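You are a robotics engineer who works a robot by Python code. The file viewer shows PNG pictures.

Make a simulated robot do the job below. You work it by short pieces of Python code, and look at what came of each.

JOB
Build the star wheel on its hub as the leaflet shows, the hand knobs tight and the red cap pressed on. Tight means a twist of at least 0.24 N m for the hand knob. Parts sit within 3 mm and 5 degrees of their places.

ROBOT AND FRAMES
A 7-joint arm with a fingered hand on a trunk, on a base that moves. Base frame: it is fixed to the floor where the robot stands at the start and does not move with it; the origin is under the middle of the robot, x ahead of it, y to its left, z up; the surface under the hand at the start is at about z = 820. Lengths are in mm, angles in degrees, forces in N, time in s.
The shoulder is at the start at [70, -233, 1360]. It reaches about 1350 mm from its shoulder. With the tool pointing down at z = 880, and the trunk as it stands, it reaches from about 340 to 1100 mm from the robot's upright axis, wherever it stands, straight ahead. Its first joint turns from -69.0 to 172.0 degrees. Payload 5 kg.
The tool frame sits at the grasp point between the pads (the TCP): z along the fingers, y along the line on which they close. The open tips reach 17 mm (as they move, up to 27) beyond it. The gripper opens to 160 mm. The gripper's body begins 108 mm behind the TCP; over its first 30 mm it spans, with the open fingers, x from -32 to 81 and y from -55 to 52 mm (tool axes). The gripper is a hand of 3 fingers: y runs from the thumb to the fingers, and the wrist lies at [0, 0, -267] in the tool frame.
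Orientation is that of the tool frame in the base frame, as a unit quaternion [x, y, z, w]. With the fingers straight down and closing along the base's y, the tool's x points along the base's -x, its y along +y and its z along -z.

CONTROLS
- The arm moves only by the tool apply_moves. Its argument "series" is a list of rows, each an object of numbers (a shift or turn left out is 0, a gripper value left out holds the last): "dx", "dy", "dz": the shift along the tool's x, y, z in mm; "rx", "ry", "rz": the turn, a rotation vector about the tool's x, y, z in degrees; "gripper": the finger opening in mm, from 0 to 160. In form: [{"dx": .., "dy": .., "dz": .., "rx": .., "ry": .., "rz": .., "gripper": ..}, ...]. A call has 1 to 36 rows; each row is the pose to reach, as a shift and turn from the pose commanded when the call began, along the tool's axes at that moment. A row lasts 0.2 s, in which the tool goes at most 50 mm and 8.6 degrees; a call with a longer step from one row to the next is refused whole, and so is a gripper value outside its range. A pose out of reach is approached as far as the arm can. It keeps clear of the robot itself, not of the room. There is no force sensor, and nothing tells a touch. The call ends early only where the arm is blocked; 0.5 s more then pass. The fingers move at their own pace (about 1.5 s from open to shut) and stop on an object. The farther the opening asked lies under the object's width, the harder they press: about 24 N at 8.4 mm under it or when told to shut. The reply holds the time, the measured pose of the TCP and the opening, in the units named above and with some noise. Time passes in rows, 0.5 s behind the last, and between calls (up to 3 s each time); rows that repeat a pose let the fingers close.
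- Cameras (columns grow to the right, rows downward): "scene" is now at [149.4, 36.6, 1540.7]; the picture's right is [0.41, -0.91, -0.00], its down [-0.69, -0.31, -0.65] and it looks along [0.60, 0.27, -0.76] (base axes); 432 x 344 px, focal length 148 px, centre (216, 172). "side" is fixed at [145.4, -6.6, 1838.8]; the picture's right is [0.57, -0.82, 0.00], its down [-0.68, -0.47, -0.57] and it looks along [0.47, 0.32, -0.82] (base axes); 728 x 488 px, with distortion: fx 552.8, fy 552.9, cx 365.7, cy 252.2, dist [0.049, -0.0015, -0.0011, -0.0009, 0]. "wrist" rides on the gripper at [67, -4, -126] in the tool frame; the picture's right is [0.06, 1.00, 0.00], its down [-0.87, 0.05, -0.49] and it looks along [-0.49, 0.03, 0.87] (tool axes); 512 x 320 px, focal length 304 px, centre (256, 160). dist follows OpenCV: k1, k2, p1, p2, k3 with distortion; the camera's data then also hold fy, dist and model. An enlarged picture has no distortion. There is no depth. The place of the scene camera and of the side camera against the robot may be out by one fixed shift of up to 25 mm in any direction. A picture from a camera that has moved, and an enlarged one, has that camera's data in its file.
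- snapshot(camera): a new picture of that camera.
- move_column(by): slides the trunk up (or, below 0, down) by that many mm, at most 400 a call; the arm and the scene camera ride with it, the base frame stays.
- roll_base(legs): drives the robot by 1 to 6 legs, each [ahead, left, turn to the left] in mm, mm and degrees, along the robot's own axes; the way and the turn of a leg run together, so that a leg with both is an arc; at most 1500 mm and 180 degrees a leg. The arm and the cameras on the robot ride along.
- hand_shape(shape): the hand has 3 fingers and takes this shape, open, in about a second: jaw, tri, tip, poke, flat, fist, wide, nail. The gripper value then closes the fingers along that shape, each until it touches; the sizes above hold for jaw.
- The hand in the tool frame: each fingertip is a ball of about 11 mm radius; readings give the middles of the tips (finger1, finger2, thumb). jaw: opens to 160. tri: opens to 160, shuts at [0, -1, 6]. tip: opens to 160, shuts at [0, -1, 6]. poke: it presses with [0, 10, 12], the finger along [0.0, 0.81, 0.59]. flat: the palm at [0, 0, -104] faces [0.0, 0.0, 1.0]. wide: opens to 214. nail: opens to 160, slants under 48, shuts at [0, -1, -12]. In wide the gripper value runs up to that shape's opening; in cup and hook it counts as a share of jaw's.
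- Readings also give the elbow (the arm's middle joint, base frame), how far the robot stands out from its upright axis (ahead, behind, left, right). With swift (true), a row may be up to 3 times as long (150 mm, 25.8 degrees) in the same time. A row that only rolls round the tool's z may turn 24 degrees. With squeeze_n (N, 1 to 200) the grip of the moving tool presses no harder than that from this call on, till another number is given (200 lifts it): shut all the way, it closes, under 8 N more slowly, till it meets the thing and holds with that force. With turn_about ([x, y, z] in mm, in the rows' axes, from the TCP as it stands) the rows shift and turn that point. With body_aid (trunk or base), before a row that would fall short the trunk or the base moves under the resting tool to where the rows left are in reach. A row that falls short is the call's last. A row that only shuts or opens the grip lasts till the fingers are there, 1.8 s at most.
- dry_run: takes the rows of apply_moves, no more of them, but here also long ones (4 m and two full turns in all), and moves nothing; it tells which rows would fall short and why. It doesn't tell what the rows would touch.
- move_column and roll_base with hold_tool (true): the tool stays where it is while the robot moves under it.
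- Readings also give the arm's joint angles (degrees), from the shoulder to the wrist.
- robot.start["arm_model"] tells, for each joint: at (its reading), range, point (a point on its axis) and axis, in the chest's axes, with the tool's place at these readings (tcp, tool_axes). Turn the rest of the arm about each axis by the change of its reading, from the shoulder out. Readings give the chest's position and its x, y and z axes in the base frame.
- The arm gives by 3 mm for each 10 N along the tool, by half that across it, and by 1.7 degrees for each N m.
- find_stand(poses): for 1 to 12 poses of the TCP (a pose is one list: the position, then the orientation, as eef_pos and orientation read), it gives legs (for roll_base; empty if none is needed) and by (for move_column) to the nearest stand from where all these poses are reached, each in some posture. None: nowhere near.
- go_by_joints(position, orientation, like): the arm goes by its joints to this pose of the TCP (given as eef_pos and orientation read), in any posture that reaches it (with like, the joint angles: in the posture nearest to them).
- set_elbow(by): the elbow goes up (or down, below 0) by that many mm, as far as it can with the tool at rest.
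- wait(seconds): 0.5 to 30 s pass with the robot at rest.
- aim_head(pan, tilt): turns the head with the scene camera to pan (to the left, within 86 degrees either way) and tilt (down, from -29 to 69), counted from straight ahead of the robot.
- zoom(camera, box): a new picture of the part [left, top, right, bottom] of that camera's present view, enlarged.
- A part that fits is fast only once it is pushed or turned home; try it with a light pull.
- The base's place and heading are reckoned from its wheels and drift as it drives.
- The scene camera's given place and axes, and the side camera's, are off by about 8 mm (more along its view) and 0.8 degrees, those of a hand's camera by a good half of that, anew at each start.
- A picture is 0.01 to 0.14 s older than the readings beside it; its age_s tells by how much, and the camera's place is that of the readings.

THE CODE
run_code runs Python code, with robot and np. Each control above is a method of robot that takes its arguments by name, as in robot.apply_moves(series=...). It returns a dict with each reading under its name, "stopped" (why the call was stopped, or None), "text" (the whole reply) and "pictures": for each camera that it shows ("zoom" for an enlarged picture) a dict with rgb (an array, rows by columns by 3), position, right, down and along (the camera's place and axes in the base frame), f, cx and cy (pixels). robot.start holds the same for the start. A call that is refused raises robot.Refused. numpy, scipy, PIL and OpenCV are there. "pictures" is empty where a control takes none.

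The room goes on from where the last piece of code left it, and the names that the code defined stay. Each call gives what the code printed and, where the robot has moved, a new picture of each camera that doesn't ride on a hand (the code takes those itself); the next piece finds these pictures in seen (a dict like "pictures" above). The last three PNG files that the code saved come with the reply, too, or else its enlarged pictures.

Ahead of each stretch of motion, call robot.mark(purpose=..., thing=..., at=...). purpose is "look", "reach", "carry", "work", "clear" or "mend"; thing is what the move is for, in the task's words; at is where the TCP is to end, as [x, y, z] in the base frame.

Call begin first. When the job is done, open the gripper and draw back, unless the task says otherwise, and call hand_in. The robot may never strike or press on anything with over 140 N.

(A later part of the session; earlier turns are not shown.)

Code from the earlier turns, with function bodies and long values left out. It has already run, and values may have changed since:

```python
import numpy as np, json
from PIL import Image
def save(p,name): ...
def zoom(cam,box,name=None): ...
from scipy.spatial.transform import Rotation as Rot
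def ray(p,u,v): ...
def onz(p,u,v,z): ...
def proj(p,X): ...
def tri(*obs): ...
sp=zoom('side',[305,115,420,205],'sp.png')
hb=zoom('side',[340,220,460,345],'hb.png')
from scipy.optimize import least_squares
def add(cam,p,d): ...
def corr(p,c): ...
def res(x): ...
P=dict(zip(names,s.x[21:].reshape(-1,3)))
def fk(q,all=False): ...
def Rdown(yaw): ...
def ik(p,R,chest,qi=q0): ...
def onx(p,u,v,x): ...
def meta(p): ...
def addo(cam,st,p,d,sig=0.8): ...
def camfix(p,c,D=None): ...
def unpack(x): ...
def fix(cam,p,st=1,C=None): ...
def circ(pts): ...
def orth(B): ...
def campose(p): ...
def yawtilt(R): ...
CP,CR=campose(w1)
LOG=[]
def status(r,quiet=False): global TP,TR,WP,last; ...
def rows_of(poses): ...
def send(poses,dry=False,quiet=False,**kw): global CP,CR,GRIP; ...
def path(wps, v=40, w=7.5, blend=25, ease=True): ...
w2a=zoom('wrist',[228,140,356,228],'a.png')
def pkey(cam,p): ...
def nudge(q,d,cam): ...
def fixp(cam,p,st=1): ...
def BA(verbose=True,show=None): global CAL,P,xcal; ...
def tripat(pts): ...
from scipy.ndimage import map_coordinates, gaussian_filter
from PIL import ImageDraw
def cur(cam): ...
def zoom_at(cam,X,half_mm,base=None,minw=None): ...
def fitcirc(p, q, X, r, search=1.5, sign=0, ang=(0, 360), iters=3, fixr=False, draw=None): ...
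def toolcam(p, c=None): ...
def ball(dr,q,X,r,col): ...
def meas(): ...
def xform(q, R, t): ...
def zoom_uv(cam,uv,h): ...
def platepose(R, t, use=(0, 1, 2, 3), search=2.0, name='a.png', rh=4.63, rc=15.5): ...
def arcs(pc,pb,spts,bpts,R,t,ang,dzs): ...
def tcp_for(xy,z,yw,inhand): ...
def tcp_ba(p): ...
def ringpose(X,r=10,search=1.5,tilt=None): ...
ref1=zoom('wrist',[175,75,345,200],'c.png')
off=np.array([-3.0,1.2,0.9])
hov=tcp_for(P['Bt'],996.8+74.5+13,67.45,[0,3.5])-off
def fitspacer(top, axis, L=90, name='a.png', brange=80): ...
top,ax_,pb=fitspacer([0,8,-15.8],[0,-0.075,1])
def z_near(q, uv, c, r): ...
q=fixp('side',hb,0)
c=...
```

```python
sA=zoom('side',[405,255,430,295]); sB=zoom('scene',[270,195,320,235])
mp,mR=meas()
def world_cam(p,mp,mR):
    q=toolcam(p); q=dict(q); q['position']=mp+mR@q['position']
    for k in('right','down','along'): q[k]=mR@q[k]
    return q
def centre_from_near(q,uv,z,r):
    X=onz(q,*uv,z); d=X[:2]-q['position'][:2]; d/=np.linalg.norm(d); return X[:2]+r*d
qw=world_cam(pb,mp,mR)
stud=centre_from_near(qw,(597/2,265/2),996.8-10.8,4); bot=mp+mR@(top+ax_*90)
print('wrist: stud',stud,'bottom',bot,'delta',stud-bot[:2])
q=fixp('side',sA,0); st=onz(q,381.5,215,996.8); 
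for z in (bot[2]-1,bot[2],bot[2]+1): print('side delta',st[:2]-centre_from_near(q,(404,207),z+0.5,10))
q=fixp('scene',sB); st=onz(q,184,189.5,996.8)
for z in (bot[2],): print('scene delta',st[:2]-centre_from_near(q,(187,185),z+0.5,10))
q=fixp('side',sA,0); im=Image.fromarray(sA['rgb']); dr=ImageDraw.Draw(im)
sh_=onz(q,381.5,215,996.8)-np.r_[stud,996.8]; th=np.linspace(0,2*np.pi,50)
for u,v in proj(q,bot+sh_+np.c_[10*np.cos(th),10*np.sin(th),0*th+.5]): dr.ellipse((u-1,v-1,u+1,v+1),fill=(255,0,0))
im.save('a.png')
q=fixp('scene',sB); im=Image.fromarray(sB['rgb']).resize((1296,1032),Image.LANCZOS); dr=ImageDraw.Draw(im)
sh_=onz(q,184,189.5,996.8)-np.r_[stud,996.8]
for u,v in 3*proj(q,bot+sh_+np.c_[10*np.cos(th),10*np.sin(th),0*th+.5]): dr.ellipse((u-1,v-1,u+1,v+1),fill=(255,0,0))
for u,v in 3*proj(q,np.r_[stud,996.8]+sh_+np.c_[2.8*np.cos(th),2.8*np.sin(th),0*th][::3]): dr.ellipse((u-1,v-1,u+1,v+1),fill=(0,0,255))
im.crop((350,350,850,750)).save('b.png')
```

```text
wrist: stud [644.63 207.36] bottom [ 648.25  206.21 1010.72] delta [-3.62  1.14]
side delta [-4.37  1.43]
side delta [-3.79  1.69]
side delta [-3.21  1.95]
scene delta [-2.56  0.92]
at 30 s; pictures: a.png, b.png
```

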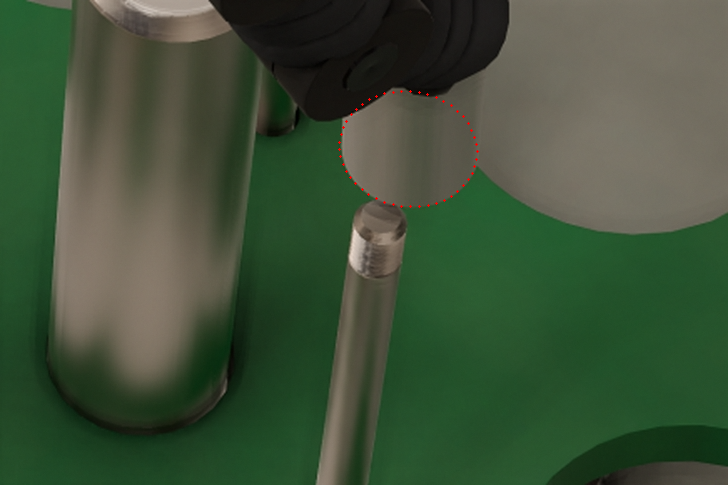

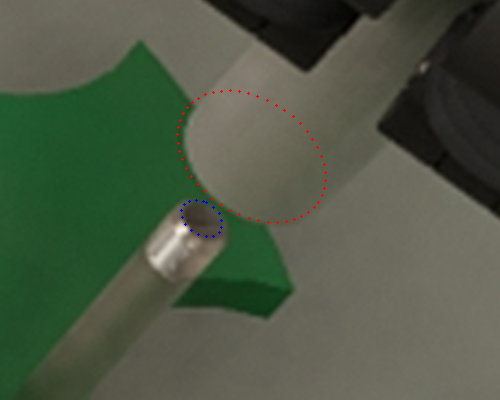

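```python
def align(pt_tool,ax_tool,dxyz,dyaw=0):
    # new command: part's axis upright, its reference point shifted by dxyz
    mp,mR=meas(); a=mR@ax_tool; rv=np.cross(a,[0,0,-1.]); dR=Rot.from_euler('z',dyaw,degrees=True).as_matrix()@Rot.from_rotvec(rv/max(np.linalg.norm(rv),1e-9)*np.arcsin(np.linalg.norm(rv))).as_matrix()
    R=dR@CR; return CP+CR@pt_tool+np.array(dxyz)-R@pt_tool,R
p_,R_=align(top+ax_*90,ax_,[-3.7,1.35,-9.5])
send(path([(p_,R_,None,6)],w=2))
def look_spacer(top,ax_,guess):
    global pb,sA,sB
    top,ax_,pb=fitspacer(top,ax_,name=None)
    mp,mR=meas(); bot=mp+mR@(top+ax_*90); print('bottom world',bot,'lean world',np.degrees((mR@ax_)[:2]))
    sA=zoom_at('side',guess,25); sB=zoom_at('scene',guess,25)
    Image.fromarray(pb['rgb']).resize((1024,640),Image.LANCZOS).save('a.png'); save(sA,'b.png'); Image.fromarray(sB['rgb']).resize((864,688),Image.LANCZOS).save('c.png')
    return top,ax_,bot
top,ax_,bot=look_spacer(top,ax_,P['Bt'])
for L_ in LOG: print(L_[0],((L_[2]+L_[4])/2-L_[0]),L_[6]['chest position'],L_[6]['trunk travel left (down, up)'])
```

```text
t 31.0 stopped None | cmd [ 652.78  204.34 1073.53] 67.44 | cam-tcp [ 651.64  206.21 1077.07] 67.38 [1.41 3.92] | eef [651.2, 205.8, 1076.4] 67.46 | w 8.6
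   err [-1.14  1.87  3.54] [ 0.14  0.01 -0.07] q [118.8, 36.9, -112.6, 136.5, -68.7, 15.8, 29.9] tips [[14.7, 17.5, 6.0], [-15.0, 16.0, 5.8], [0.3, -11.6, 4.1]]
top [ -0.32   8.95 -15.17] lean [-0.24 -4.1 ] bottom [-0.69  2.53 74.6 ] res 0.84
bottom world [ 644.29  209.35 1002.5 ] lean world [-0.03 -0.01]
[ 682.  165. 1085.] [-0.12  1.    1.5 ] [144.2, 333.3, 1357.5] [-750.0, 190.0]
[699.   -1.6 935. ] [-3.41  3.06 -0.57] [143.1, 332.7, 1360.2] [-750.0, 190.0]
[697.53  -4.15 872.79] [-4.58  2.15 -0.39] [144.3, 330.9, 1358.0] [-750.0, 190.0]
[697.53  -4.15 872.79] [-3.57  2.34 -0.44] [144.3, 331.0, 1358.0] [-750.0, 190.0]
[ 663.9  257.5 1023. ] [-2.86  1.67  1.09] [146.6, 334.1, 1361.8] [-750.0, 190.0]
[665.3  256.14 997.  ] [-3.63  1.15  1.  ] [145.6, 333.0, 1357.4] [-750.0, 190.0]
[665.9  256.44 920.  ] [-3.69  0.33  2.53] [145.4, 333.3, 1356.9] [-750.0, 190.0]
[666.1  256.74 897.  ] [-3.27  1.79  2.42] [145.1, 332.9, 1354.8] [-750.0, 190.0]
[666.1  256.74 897.  ] [-2.83  0.74  1.84] [145.4, 333.3, 1354.8] [-744.0, 196.0]
[ 666.1   256.74 1032.  ] [-1.47  1.8  -0.53] [144.9, 334.5, 1353.2] [-744.0, 196.0]
[922.71 449.19 947.5 ] [-3.58  0.8   0.71] [145.4, 336.7, 1354.6] [-744.0, 196.0]
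[923.52 447.75 897.81] [-3.85  1.96  1.68] [146.0, 336.4, 1352.8] [-744.0, 196.0]
[923.52 447.75 897.81] [-3.56  1.17  0.68] [146.1, 336.4, 1352.7] [-744.0, 196.0]
[ 651.41  204.63 1083.4 ] [-1.13 -0.18  1.94] [144.4, 333.3, 1354.5] [-744.0, 196.0]
[ 652.78  204.34 1073.53] [-1.36  1.66  3.21] [144.7, 333.4, 1354.4] [-744.0, 196.0]
at 31 s; pictures: scene, side, a.png, b.png, c.png
```

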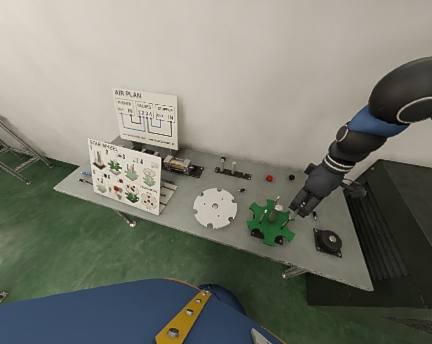

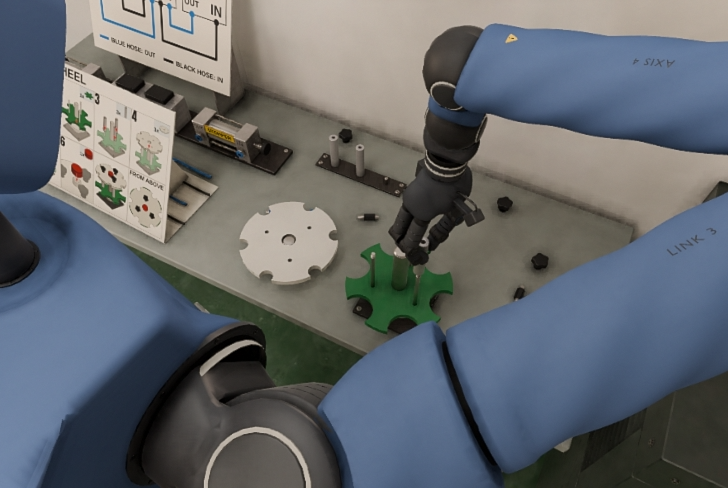

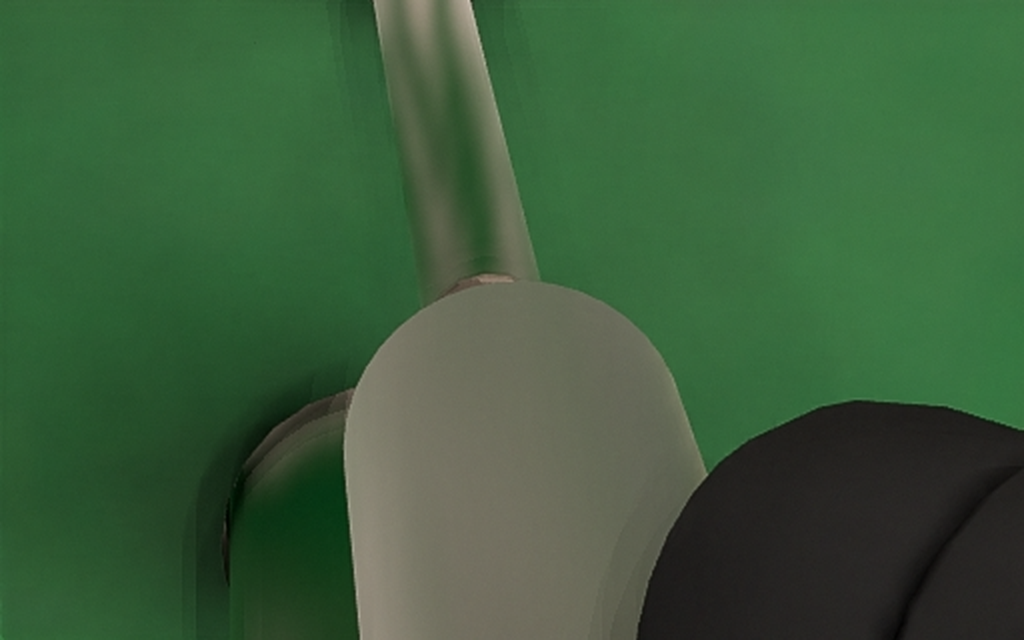

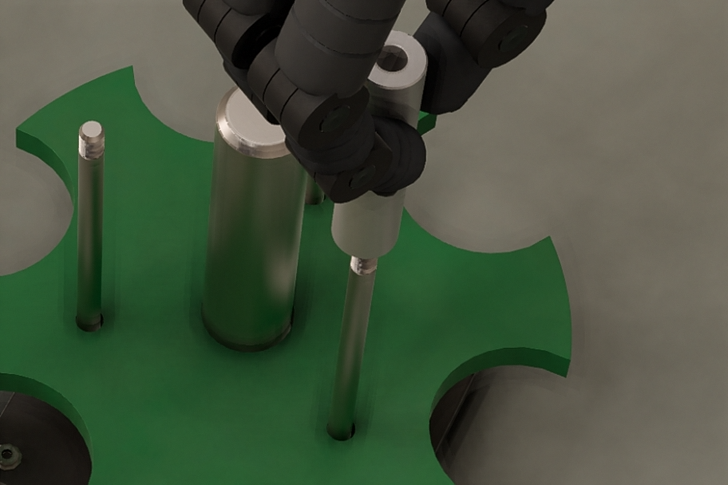

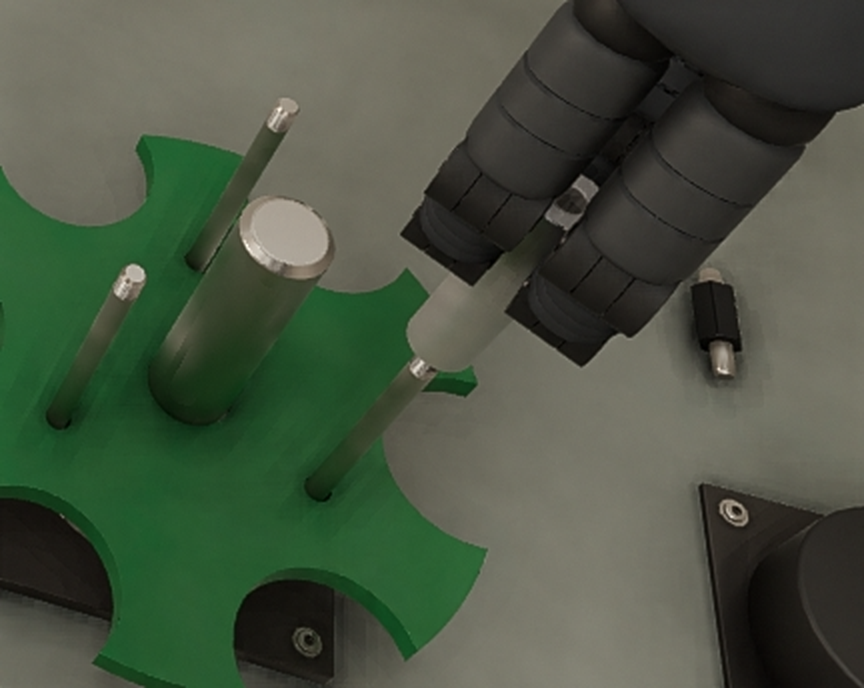

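```python
def check(bot,uvw,uvs=None,uvc=None,stud0=None):
    mp,mR=meas(); qw=world_cam(pb,mp,mR)
    stud=centre_from_near(qw,(uvw[0]/2,uvw[1]/2),996.8-10.8,4); print('wrist: stud',stud,'delta',stud-bot[:2],'gap',bot[2]-996.8)
    d=np.r_[bot[:2]-stud,bot[2]-996.8]; th=np.linspace(0,2*np.pi,40); C=np.c_[np.cos(th),np.sin(th),0*th]
    out=[]
    for cam,k in (('side',1),('scene',2)):
        p=zoom_at(cam,stud0,1) if False else (sA if cam=='side' else sB)
        q=fixp(cam,p,1); uv0=uvs if cam=='side' else uvc
        if uv0 is None: continue
        c=np.r_[centre_from_near(q,(uv0[0]/k,uv0[1]/k),986,4),996.8]; S=4*k
        im=Image.fromarray(p['rgb']); im=im.resize((im.width*S,im.height*S),Image.LANCZOS); dr=ImageDraw.Draw(im)
        for u,v in S*proj(q,c+d+10*C+[0,0,.5]): dr.ellipse((u-1.5,v-1.5,u+1.5,v+1.5),fill=(255,0,0))
        for u,v in S*proj(q,c+4*C[::2]-[0,0,10.8]): dr.ellipse((u-1.5,v-1.5,u+1.5,v+1.5),fill=(0,0,255))
        u,v=S*proj(q,c)[0]; out.append(np.array(im.crop((int(u-250),int(v-250),int(u+250),int(v+250)))))
    if out: Image.fromarray(np.hstack(out)).save('a.png')
    return stud-bot[:2]
dd=check(bot,(478,274),(362,275),(415,379))
```

```text
wrist: stud [644.17 207.92] delta [-0.12 -1.43] gap 5.70302713223964
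at 31 s; pictures: a.png
```

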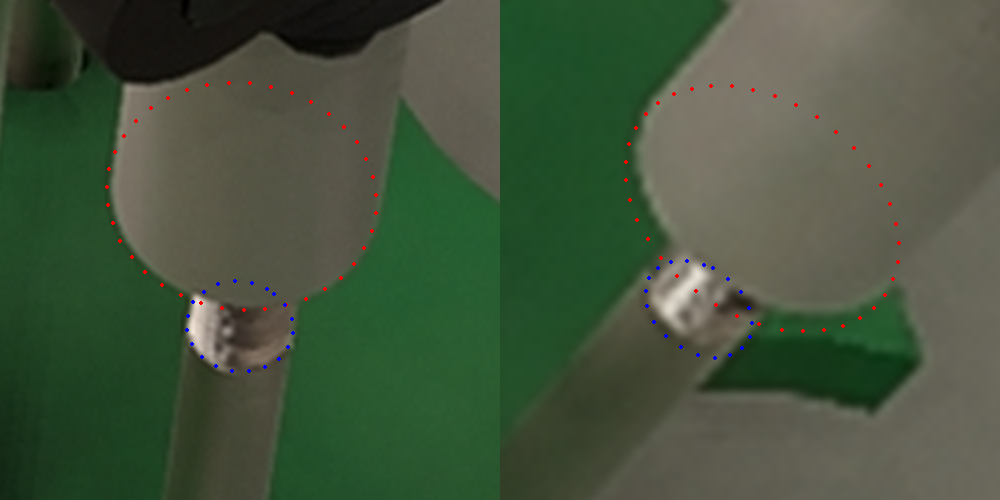

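```python
c0=CP+[dd[0],dd[1],0]
send(path([(c0+[0,0,-2],CR,None,2.5),(c0+[0,0,-14],CR,None,4)],ease=False))
top2,ax2,bot=look_spacer(top,ax_,P['Bt'])
```

```text
t 32.3 stopped None | cmd [ 652.66  202.91 1059.53] 67.44 | cam-tcp [ 652.57  205.37 1066.32] 67.34 [1.45 3.88] | eef [650.7, 204.4, 1065.9] 67.47 | w 10.2
   err [-0.09  2.46  6.79] [ 0.17 -0.02 -0.11] q [117.7, 36.9, -113.0, 136.3, -68.6, 14.7, 29.6] tips [[15.3, 15.7, 5.1], [-14.8, 15.3, 4.9], [0.3, -11.6, 4.1]]
top [ -2.19   8.8  -17.  ] lean [ 1.92 -3.14] bottom [ 0.81  3.87 72.82] res 0.58
bottom world [642.82 207.5  993.77] lean world [-1.73 -1.49]
at 32 s; pictures: scene, side, a.png, b.png, c.png
```

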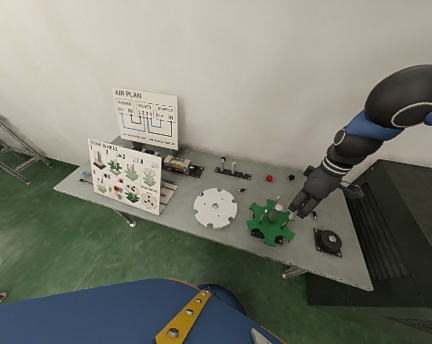

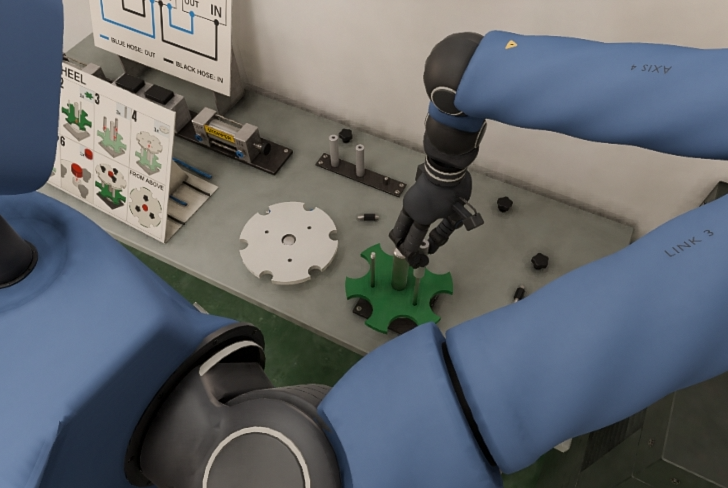

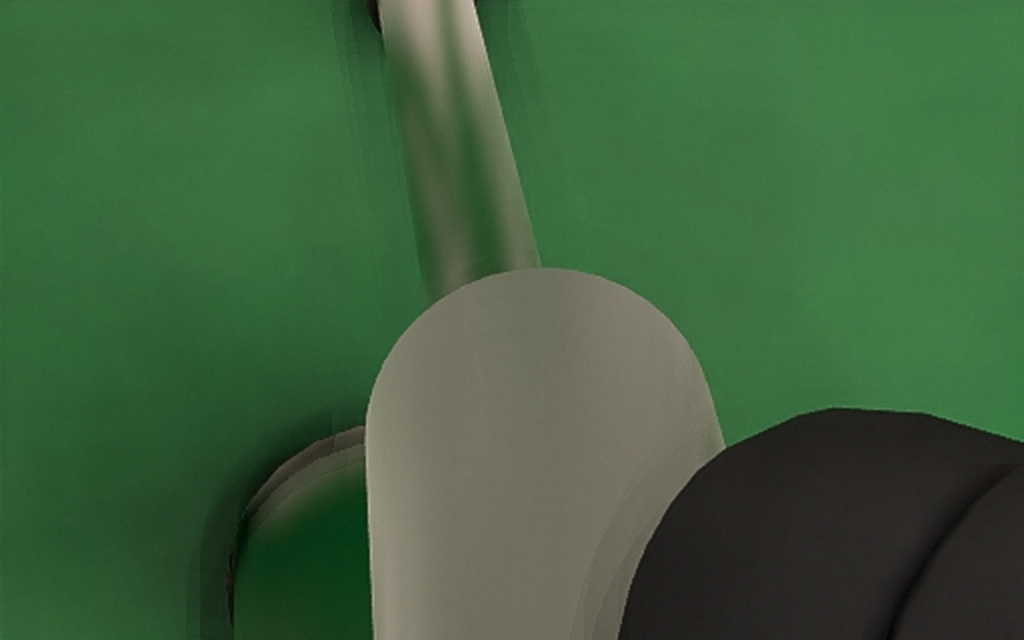

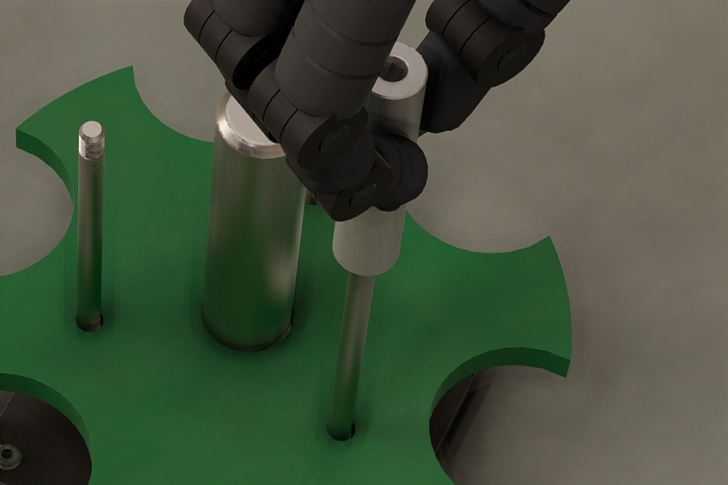

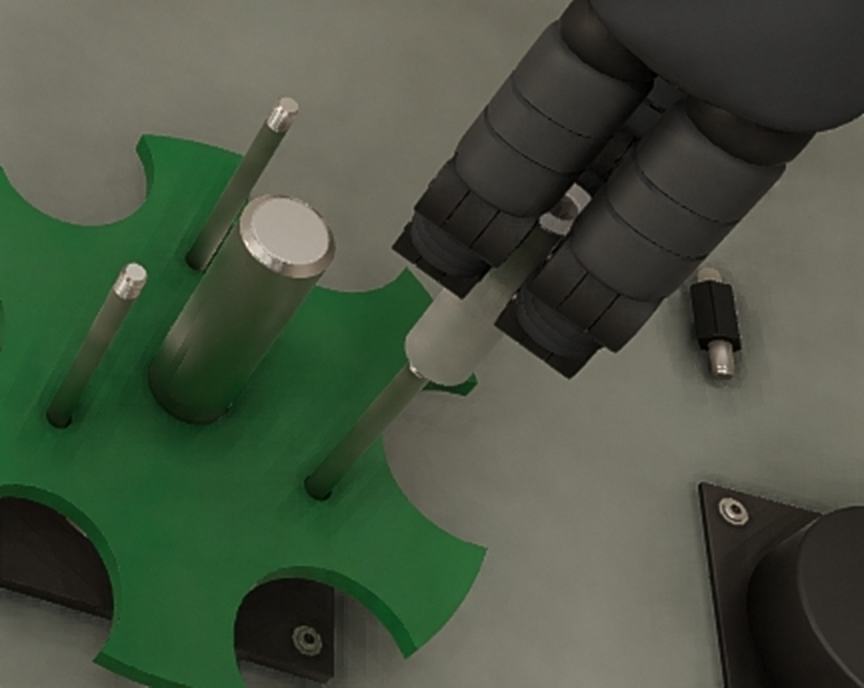

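```python
sA2=zoom('side',[405,255,430,295]); sB2=zoom('scene',[270,195,320,235])
save(sA2,'a.png'); Image.fromarray(sB2['rgb']).crop((110,110,290,260)).resize((1080,900),Image.LANCZOS).save('b.png')
wz=zoom('wrist',[205,45,315,135]); Image.fromarray(wz['rgb']).resize((1024,640),Image.LANCZOS).save('c.png')
```

```text
at 32 s; pictures: a.png, b.png, c.png
```

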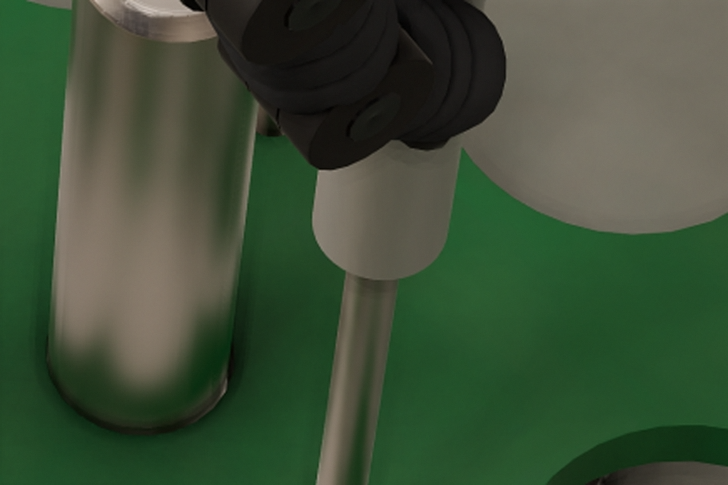

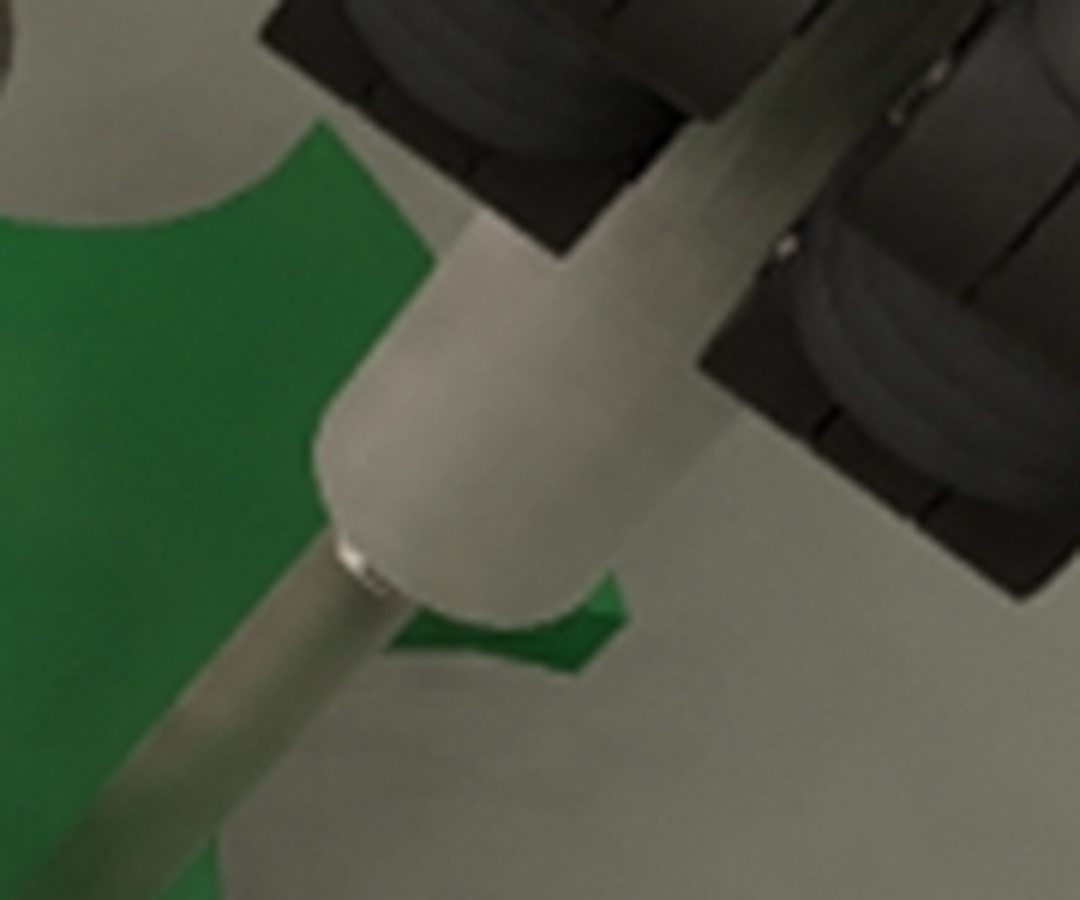

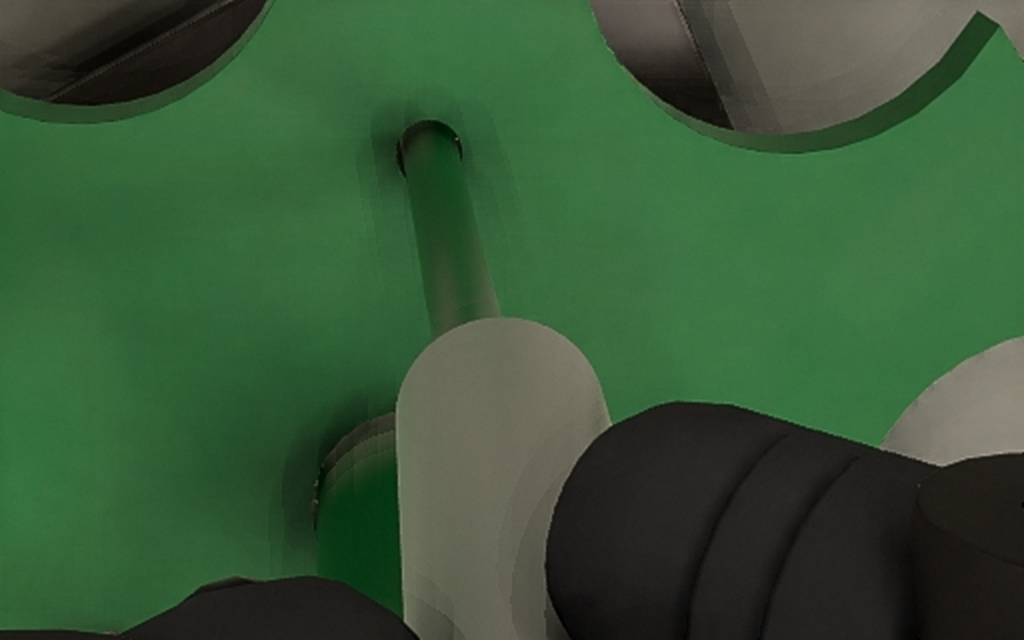

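```python
def edges(p,uv,n,w):
    im=gaussian_filter(p['rgb'].astype(float),(0.8,0.8,0)); s=np.linspace(-w,w,41); pts=uv[:,None,:]+n[:,None,:]*s[None,:,None]
    v=np.stack([map_coordinates(im[...,c],[pts[...,1]-.5,pts[...,0]-.5],order=1,mode='nearest') for c in range(3)],-1)
    g=np.linalg.norm(np.gradient(v,axis=1),axis=2); k=g[:,1:-1].argmax(1)+1
    return pts[np.arange(len(uv)),k]
def shank_offset(p,q,c,zs,r=4,w=10):
    # sideways offset (mm) of an upright rod's outline from c, and the unit direction
    d=np.array(c[:2])-q['position'][:2]; d/=np.linalg.norm(d); n=np.array([-d[1],d[0],0]); o=0.
    for it in range(3):
        res=[]
        for sgn in (1,-1):
            X=np.array([np.r_[c[:2],z] for z in zs])+n*(o+sgn*r); uv=proj(q,X); nn=proj(q,X+n)-uv; sc=np.linalg.norm(nn,axis=1); nn/=sc[:,None]
            e=edges(p,uv,nn,w if it==0 else w/2); res.append(np.median(((e-uv)*nn).sum(1)/sc))
        o+=np.mean(res)
    return o,n[:2],res
def arc_centre(p,q,c,r,w=10,span=80):
    c=np.array(c,float); d=q['position'][:2]-c[:2]; a0=np.arctan2(d[1],d[0]); th=a0+np.radians(np.linspace(-span,span,50)); C=np.c_[np.cos(th),np.sin(th),0*th]
    for it in range(4):
        uv=proj(q,c+r*C); nn=proj(q,c+(r+1)*C)-uv; nn/=np.linalg.norm(nn,axis=1)[:,None]; e=edges(p,uv,nn,w/(1+it))
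        s=least_squares(lambda x:((proj(q,np.r_[x,c[2]]+r*C)-e)*nn).sum(1),c[:2],loss='cauchy',f_scale=0.7); c[:2]=s.x
    return c,np.median(np.abs(s.fun))
mp,mR=meas(); B=P['Bt']
for nm,p,q,w in (('wrist',wz,world_cam(wz,mp,mR),10),('side',sA2,fixp('side',sA2,1),12),('scene',sB2,fixp('scene',sB2),4)):
    o,n,res=shank_offset(p,q,B,np.linspace(945,975,15),w=w)
    c,e=arc_centre(p,q,np.r_[B[:2]+[-2,-1],997.3],10,w=w)
    print(nm,'stud lateral',round(o,2),np.round(res,2),'n',n,'foot',c-B,round(e,2),'foot lateral minus stud',round((c-B)[:2]@n-o,2))
q=fixp('side',sA2,1); print('side stud top',onz(q,381.5,215,996.8)-B)
```

```text
wrist stud lateral 1.05 [0. 0.] n [-0.99  0.14] foot [-2.35 -0.5   0.56] 0.14 foot lateral minus stud 1.2
side stud lateral -0.02 [0. 0.] n [-0.41  0.91] foot [-1.14 -0.59  0.56] 0.29 foot lateral minus stud -0.05
scene stud lateral -0.16 [-0.2   0.19] n [0.43 0.9 ] foot [-1.29 -1.05  0.56] 0.39 foot lateral minus stud -1.34
side stud top [0.33 0.1  0.06]
at 32 s; pictures: none, as the robot has not moved
```

```python
top2,ax2,_=fitspacer(top2-[0,0,2],ax2,name='c.png')
def relfoot(B,zfoot,guess=(0,0),show=True):
    mp,mR=meas(); A=[];b=[];rad=[];ims=[]
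    qb=world_cam(cur('wrist'),mp,mR); X=np.r_[B[:2],985]
    pics=[('wrist',zoom_uv('wrist',proj(qb,X)[0]+[0,-6],36),10),('side',zoom_at('side',X,25),8),('scene',zoom_at('scene',X,25),4)]
    for nm,p,w in pics:
        q=world_cam(p,mp,mR) if nm=='wrist' else fixp(nm,p,1)
        o,n,res=shank_offset(p,q,B,np.linspace(945,972,15),w=w*1.5)
        c,e=arc_centre(p,q,np.r_[B[:2]+n*o+guess,zfoot+.5],10,w=w*1.5)
        d=(c-B)[:2]; ok=abs(res[0]-res[1])<0.6 and e<0.8
        print(' ',nm,'stud lat',round(o,2),np.round(res,2),'n',n,'foot',d,round(e,2),'lateral',round(d@n-o,2),ok)
        if ok: A.append(n*(0.6 if nm=='scene' else 1));b.append((d@n-o)*(0.6 if nm=='scene' else 1))
        S=2 if nm=='wrist' else 3 if nm=='side' else 6
        im=Image.fromarray(p['rgb']); im=im.resize((im.width*S,im.height*S),Image.LANCZOS); dr=ImageDraw.Draw(im); th=np.linspace(0,2*np.pi,40)
        pts=np.vstack([c+10*np.c_[np.cos(th),np.sin(th),0*th]]+[[np.r_[B[:2]+n*(o+s*4),z] for z in np.linspace(945,972,6)] for s in (1,-1)])
        for u,v in S*proj(q,pts): dr.ellipse((u-1.5,v-1.5,u+1.5,v+1.5),fill=(255,0,0))
        u,v=S*proj(q,X)[0]; ims.append(np.array(im.crop((int(u-220),int(v-250),int(u+220),int(v+250)))))
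    Image.fromarray(np.hstack(ims)).save('a.png')
    if len(A)>=2:
        d=np.linalg.lstsq(np.array(A),np.array(b),rcond=None)[0]; print('foot minus stud',d,'res',np.array(A)@d-b); return d
robot.mark(purpose='mend',thing='spacer',at=[651,205,1070])
send(path([(CP+[0,0,6.5],CR,None,4)],ease=False))
top2,ax2,_=fitspacer(top2,ax2,name='b.png'); mp,mR=meas(); bot=mp+mR@(top2+ax2*90); print('bottom',bot,'lean',np.degrees((mR@ax2)[:2]))
d=relfoot(P['Bt'],998.5)
```

```text
top [ -1.63   8.69 -17.7 ] lean [ 1.67 -3.08] bottom [ 1.    3.86 72.13] res 0.76
t 33.1 stopped None | cmd [ 652.66  202.91 1066.03] 67.44 | cam-tcp [ 651.92  204.92 1067.68] 67.39 [1.46 3.69] | eef [650.3, 204.9, 1068.3] 67.31 | w 10.1
   err [-0.74  2.01  1.65] [ 0.19 -0.21 -0.06] q [118.0, 37.0, -112.7, 136.7, -68.8, 14.9, 29.9] tips [[15.3, 15.7, 5.1], [-14.8, 15.3, 4.9], [0.3, -11.6, 4.1]]
top [ -1.6    8.32 -16.34] lean [ 1.16 -2.45] bottom [ 0.21  4.48 73.56] res 0.67
bottom [642.05 208.18 994.93] lean [-1.97 -0.64]
  wrist stud lat 0.03 [-0.07  0.07] n [-0.99  0.16] foot [-3.14 -0.03] 0.17 lateral 3.07 True
  side stud lat -0.0 [ 0.09 -0.09] n [-0.41  0.91] foot [-3.13  0.07] 0.13 lateral 1.36 True
  scene stud lat -0.04 [-0.09  0.08] n [0.43 0.9 ] foot [-3.36  0.05] 0.27 lateral -1.35 True
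foot minus stud [-3.12  0.05] res [ 0.02 -0.03  0.04]
at 33 s; pictures: scene, side, c.png, b.png, a.png
```

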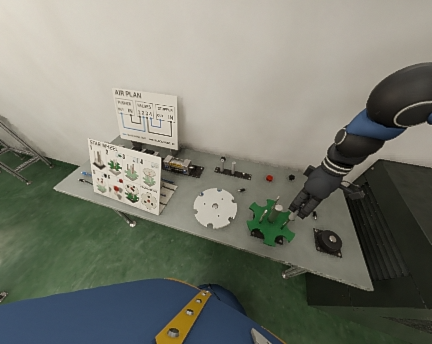

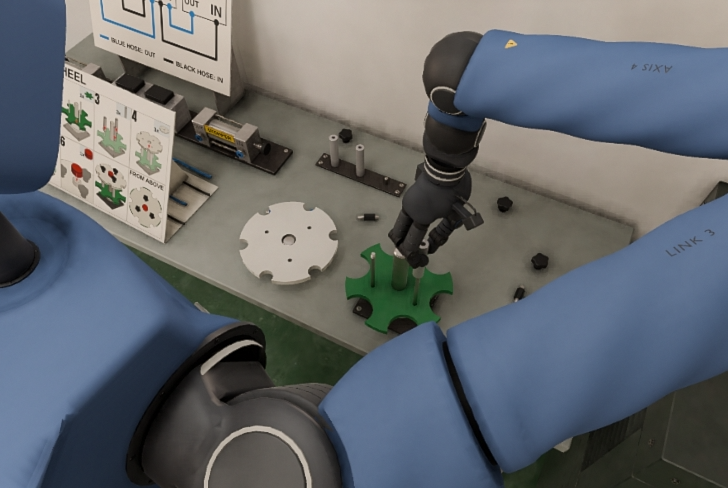

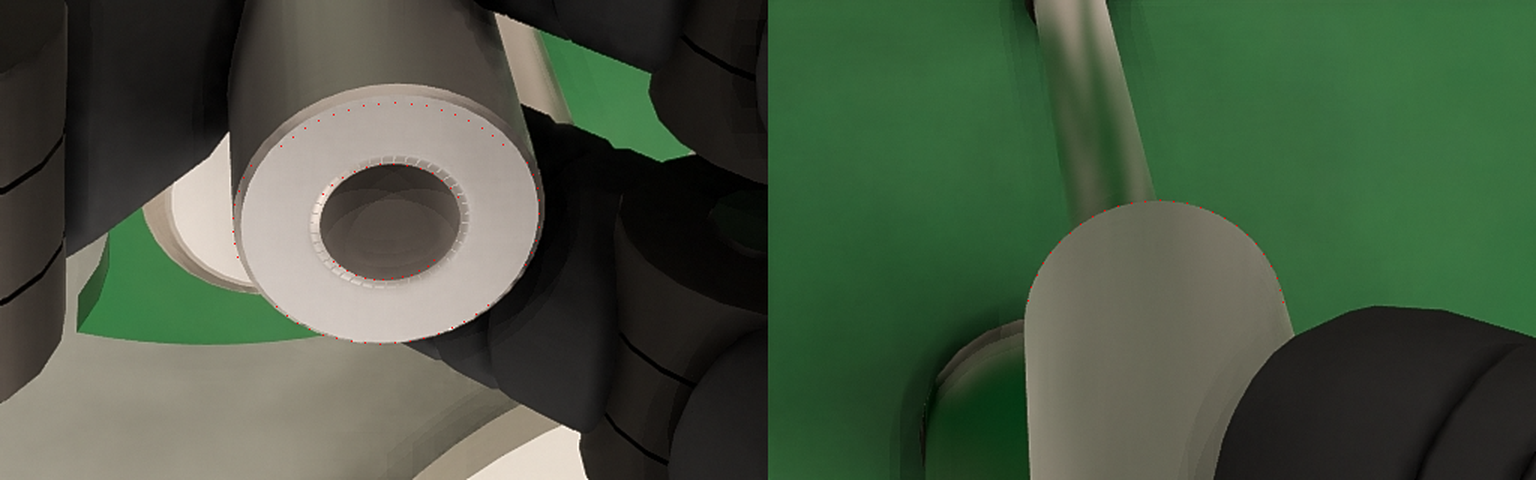

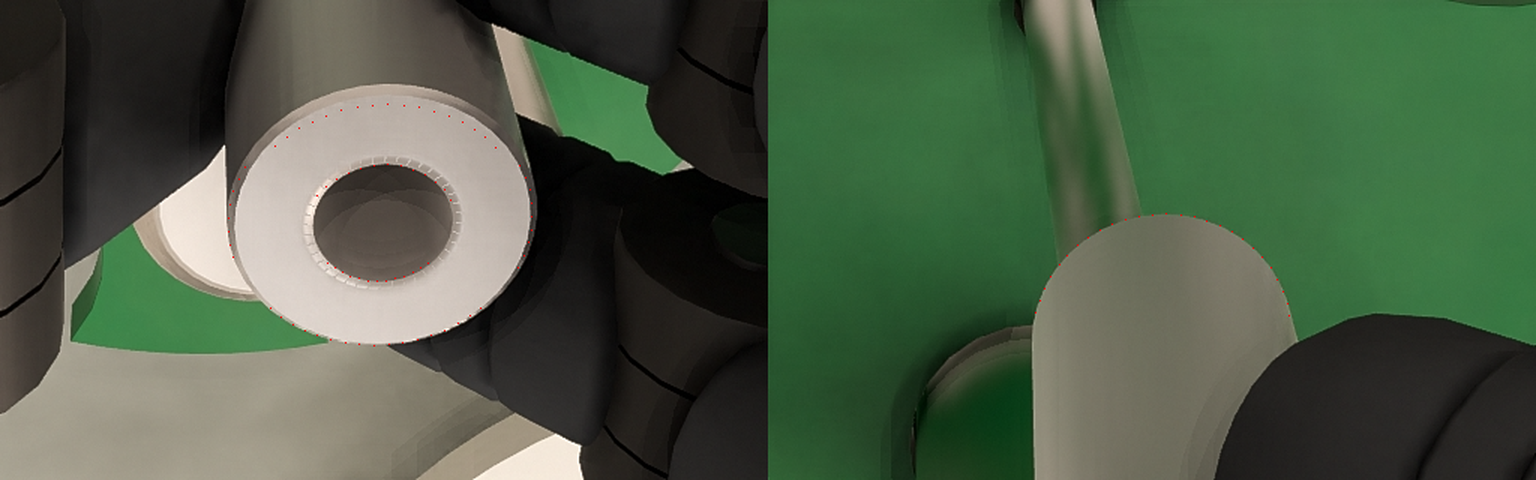

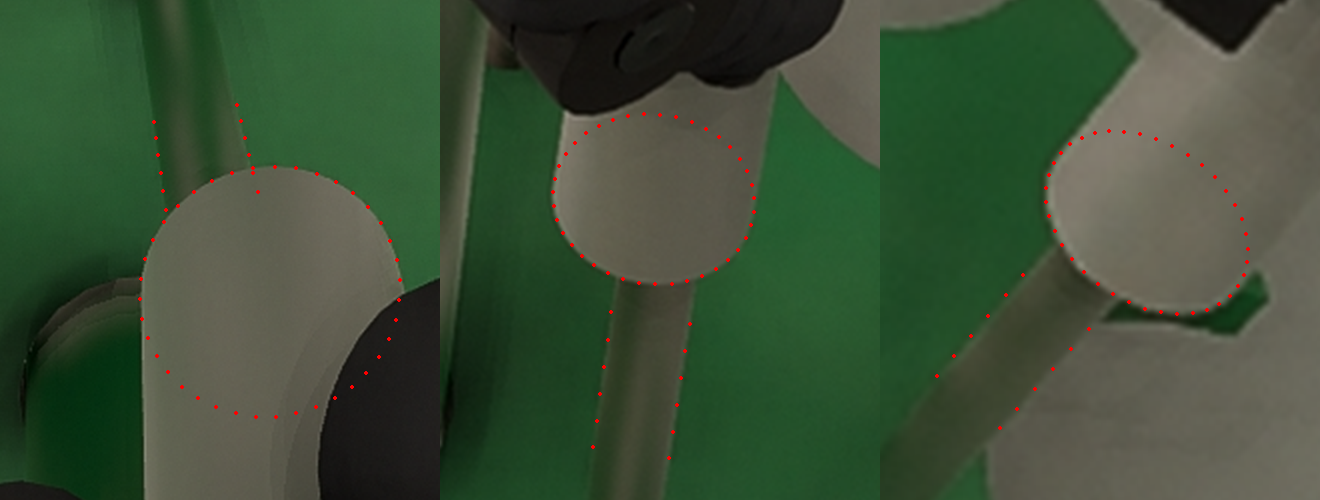

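```python
def fitspacer(top,axis,L=90,name='b.png',brange=75,foot=True):
    top=np.array(top,float);axis=np.array(axis,float);axis/=np.linalg.norm(axis)
    qb=toolcam(cur('wrist')); pt=zoom_uv('wrist',proj(qb,top)[0],36); pb=zoom_uv('wrist',proj(qb,top+axis*L)[0]+[0,-10],27)
    def frame(a):
        x=np.array([1.,0,0])-a*a[0];x/=np.linalg.norm(x);return np.stack([x,np.cross(a,x),a],1)
    rings=[(pt,10,0.5,np.r_[0:360:4]),(pt,4.5,0.5,np.r_[0:360:6]),(pb,10,L-0.5,np.r_[-brange:brange+1:3])]
    x=np.r_[top,axis[:2]/axis[2]]
    def pts(x,r,h,th):
        a=np.r_[x[3:5],1];a/=np.linalg.norm(a);F=frame(a);th=np.radians(th);r=np.atleast_1d(r)
        return x[:3]+a*h+(np.c_[np.cos(th),np.sin(th),0*th]@F.T)[:,None,:]*r[None,:,None]
    IM={id(p):gaussian_filter(p['rgb'].astype(float),(0.8,0.8,0)) for p in (pt,pb)}
    for sr in (2.5,2.5,1.5,1.0,0.6,0.4):
        E=[]
        for p,r,h,th in rings:
            q=toolcam(p);s_=sr*(1.6 if p is pb else 1);uv=proj(q,pts(x,r+np.linspace(-s_,s_,61),h,th).reshape(-1,3));im=IM[id(p)]
            v=np.stack([map_coordinates(im[...,c],[uv[:,1]-.5,uv[:,0]-.5],order=1,mode='nearest') for c in range(3)],-1).reshape(len(th),61,3)
            g=np.linalg.norm(np.gradient(v,axis=1),axis=2);k=g[:,1:-1].argmax(1)+1;uv=uv.reshape(len(th),61,2);n=uv[:,-1]-uv[:,0];n/=np.linalg.norm(n,axis=1)[:,None]
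            E.append((q,r,h,th,uv[np.arange(len(th)),k],n))
        f=lambda x:np.concatenate([((proj(q,pts(x,r,h,th)[:,0])-e)*n).sum(1) for q,r,h,th,e,n in E])
        s=least_squares(f,x,loss='cauchy',f_scale=max(0.7,sr),x_scale=[1,1,1,.01,.01]);x=s.x
    ims={id(p):Image.fromarray(p['rgb']) for p in (pt,pb)}
    for p,r,h,th in rings:
        d=ImageDraw.Draw(ims[id(p)])
        for u,v in proj(toolcam(p),pts(x,r,h,th[::2])[:,0]): d.point((u,v),fill=(255,0,0))
    if name: Image.fromarray(np.hstack([np.array(i) for i in ims.values()])).resize((1536,480),Image.LANCZOS).save(name)
    a=np.r_[x[3:5],1];a/=np.linalg.norm(a); mp,mR=meas()
    print('top',x[:3],'lean',np.degrees(x[3:5]),'bottom',x[:3]+a*L,'res',np.median(np.abs(s.fun)).round(2),'| world foot',mp+mR@(x[:3]+a*L),'lean',np.degrees((mR@a)[:2]))
    return x[:3],a,pb
top2,ax2,_=fitspacer(top2,ax2)
```

```text
top [ -0.99   8.36 -17.  ] lean [ 0.88 -2.49] bottom [ 0.39  4.46 72.91] res 0.46 | world foot [642.05 208.   995.57] lean [-1.83 -0.4 ]
at 33 s; pictures: b.png
```

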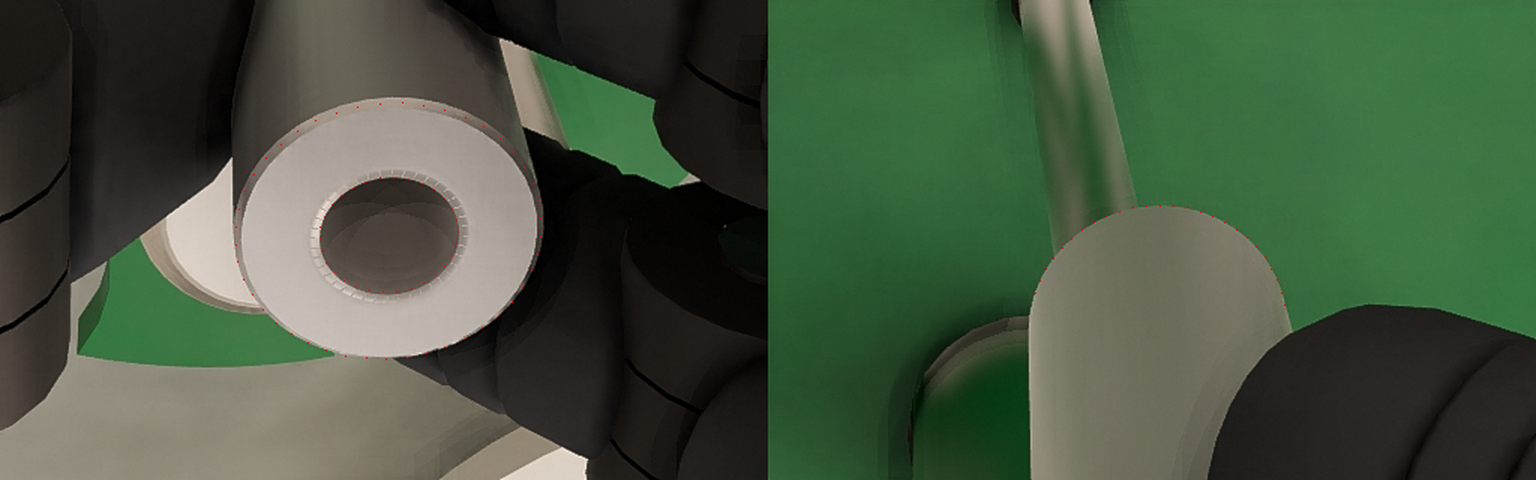

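```python
p_,R_=align(top2+ax2*90,ax2,[3.12,-0.05,1.0])
send(path([(p_,R_,None,2.5)],w=1.2,ease=False))
top2,ax2,_=fitspacer(top2,ax2,name=None)
d=relfoot(P['Bt'],999.5)
```

```text
t 34.0 stopped None | cmd [ 653.47  202.35 1067.26] 67.5 | cam-tcp [ 650.51  203.01 1070.11] 67.51 [1.99 2.26] | eef [649.9, 203.4, 1070.1] 67.59 | w 10.1
   err [-2.96  0.66  2.84] [0.33 0.18 0.  ] q [118.1, 37.5, -112.5, 137.6, -68.7, 13.3, 30.4] tips [[15.3, 15.7, 5.1], [-14.8, 15.3, 4.9], [0.3, -11.6, 4.1]]
top [ -0.95   8.34 -17.07] lean [ 0.87 -2.46] bottom [ 0.43  4.48 72.84] res 0.57 | world foot [643.04 207.01 997.58] lean [-0.32  0.22]
  wrist stud lat 1.47 [0.07 0.  ] n [-0.98  0.2 ] foot [-2.23 -0.77] 0.18 lateral 0.56 True
  side stud lat 0.0 [0.09 0.  ] n [-0.41  0.91] foot [-1.2  -0.83] 0.15 lateral -0.26 True
  scene stud lat -0.09 [-0.09  0.09] n [0.43 0.9 ] foot [-1.12 -0.89] 0.29 lateral -1.19 True
foot minus stud [-0.79 -0.73] res [ 0.07 -0.08  0.11]
at 34 s; pictures: scene, side, a.png
```

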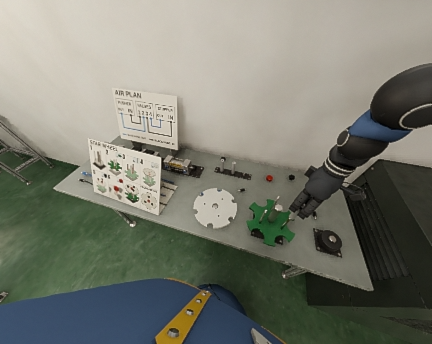

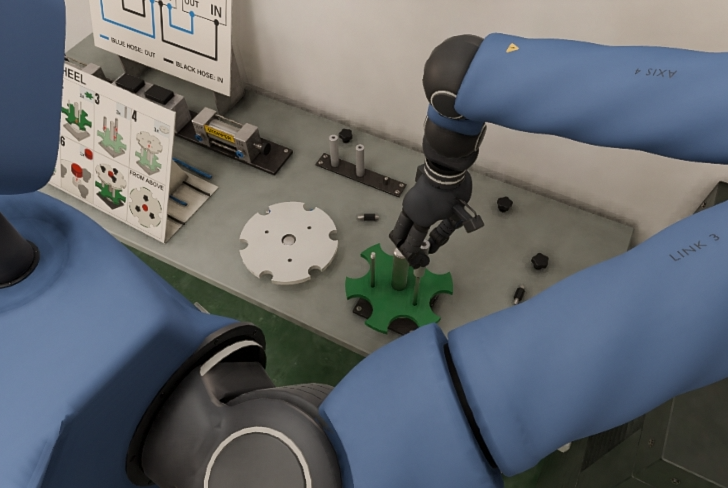

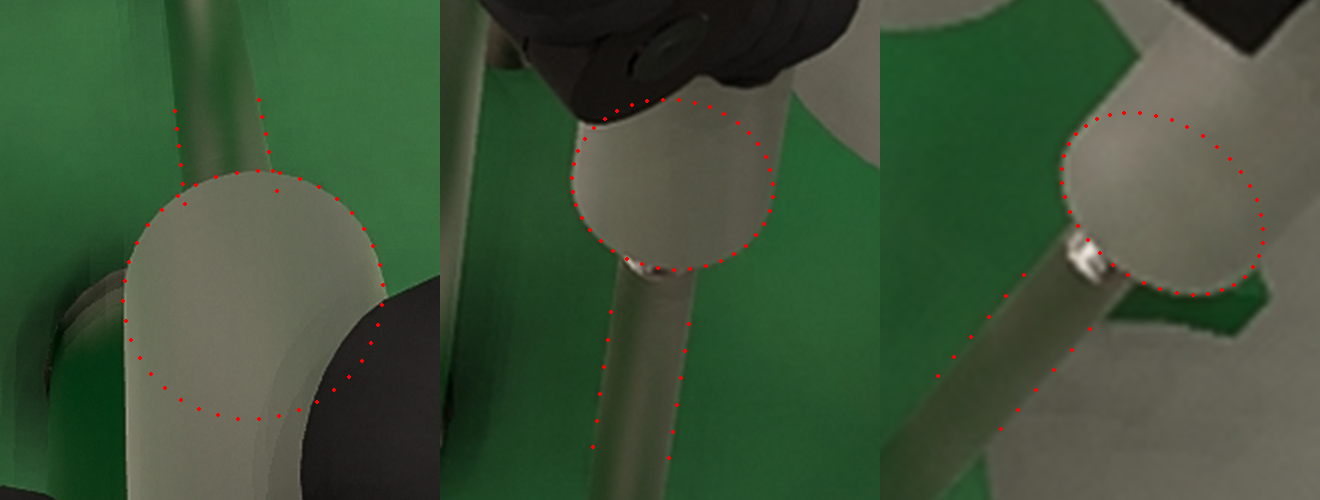

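```python
send(path([(CP+[0.85,0.75,-1.8],CR,None,1.5)],ease=False))
d=relfoot(P['Bt'],998.3)
```

```text
t 34.7 stopped None | cmd [ 654.32  203.1  1065.46] 67.5 | cam-tcp [ 651.88  204.78 1066.84] 67.43 [1.85 2.26] | eef [650.2, 204.5, 1068.0] 67.59 | w 10.1
   err [-2.43  1.68  1.37] [ 0.19  0.19 -0.07] q [117.9, 37.4, -112.6, 137.5, -68.6, 13.0, 30.3] tips [[15.3, 15.7, 5.1], [-14.8, 15.3, 4.9], [0.3, -11.6, 4.1]]
  wrist stud lat 1.65 [0.   0.07] n [-0.98  0.2 ] foot [-1.46  0.12] 0.18 lateral -0.19 True
  side stud lat 0.0 [ 0.09 -0.09] n [-0.41  0.91] foot [-0.88 -0.38] 0.14 lateral 0.02 True
  scene stud lat -0.13 [-0.09  0.08] n [0.43 0.9 ] foot [-1.25  0.41] 0.3 lateral -0.03 True
foot minus stud [0.16 0.03] res [ 0.04 -0.05  0.07]
at 35 s; pictures: scene, side, a.png
```

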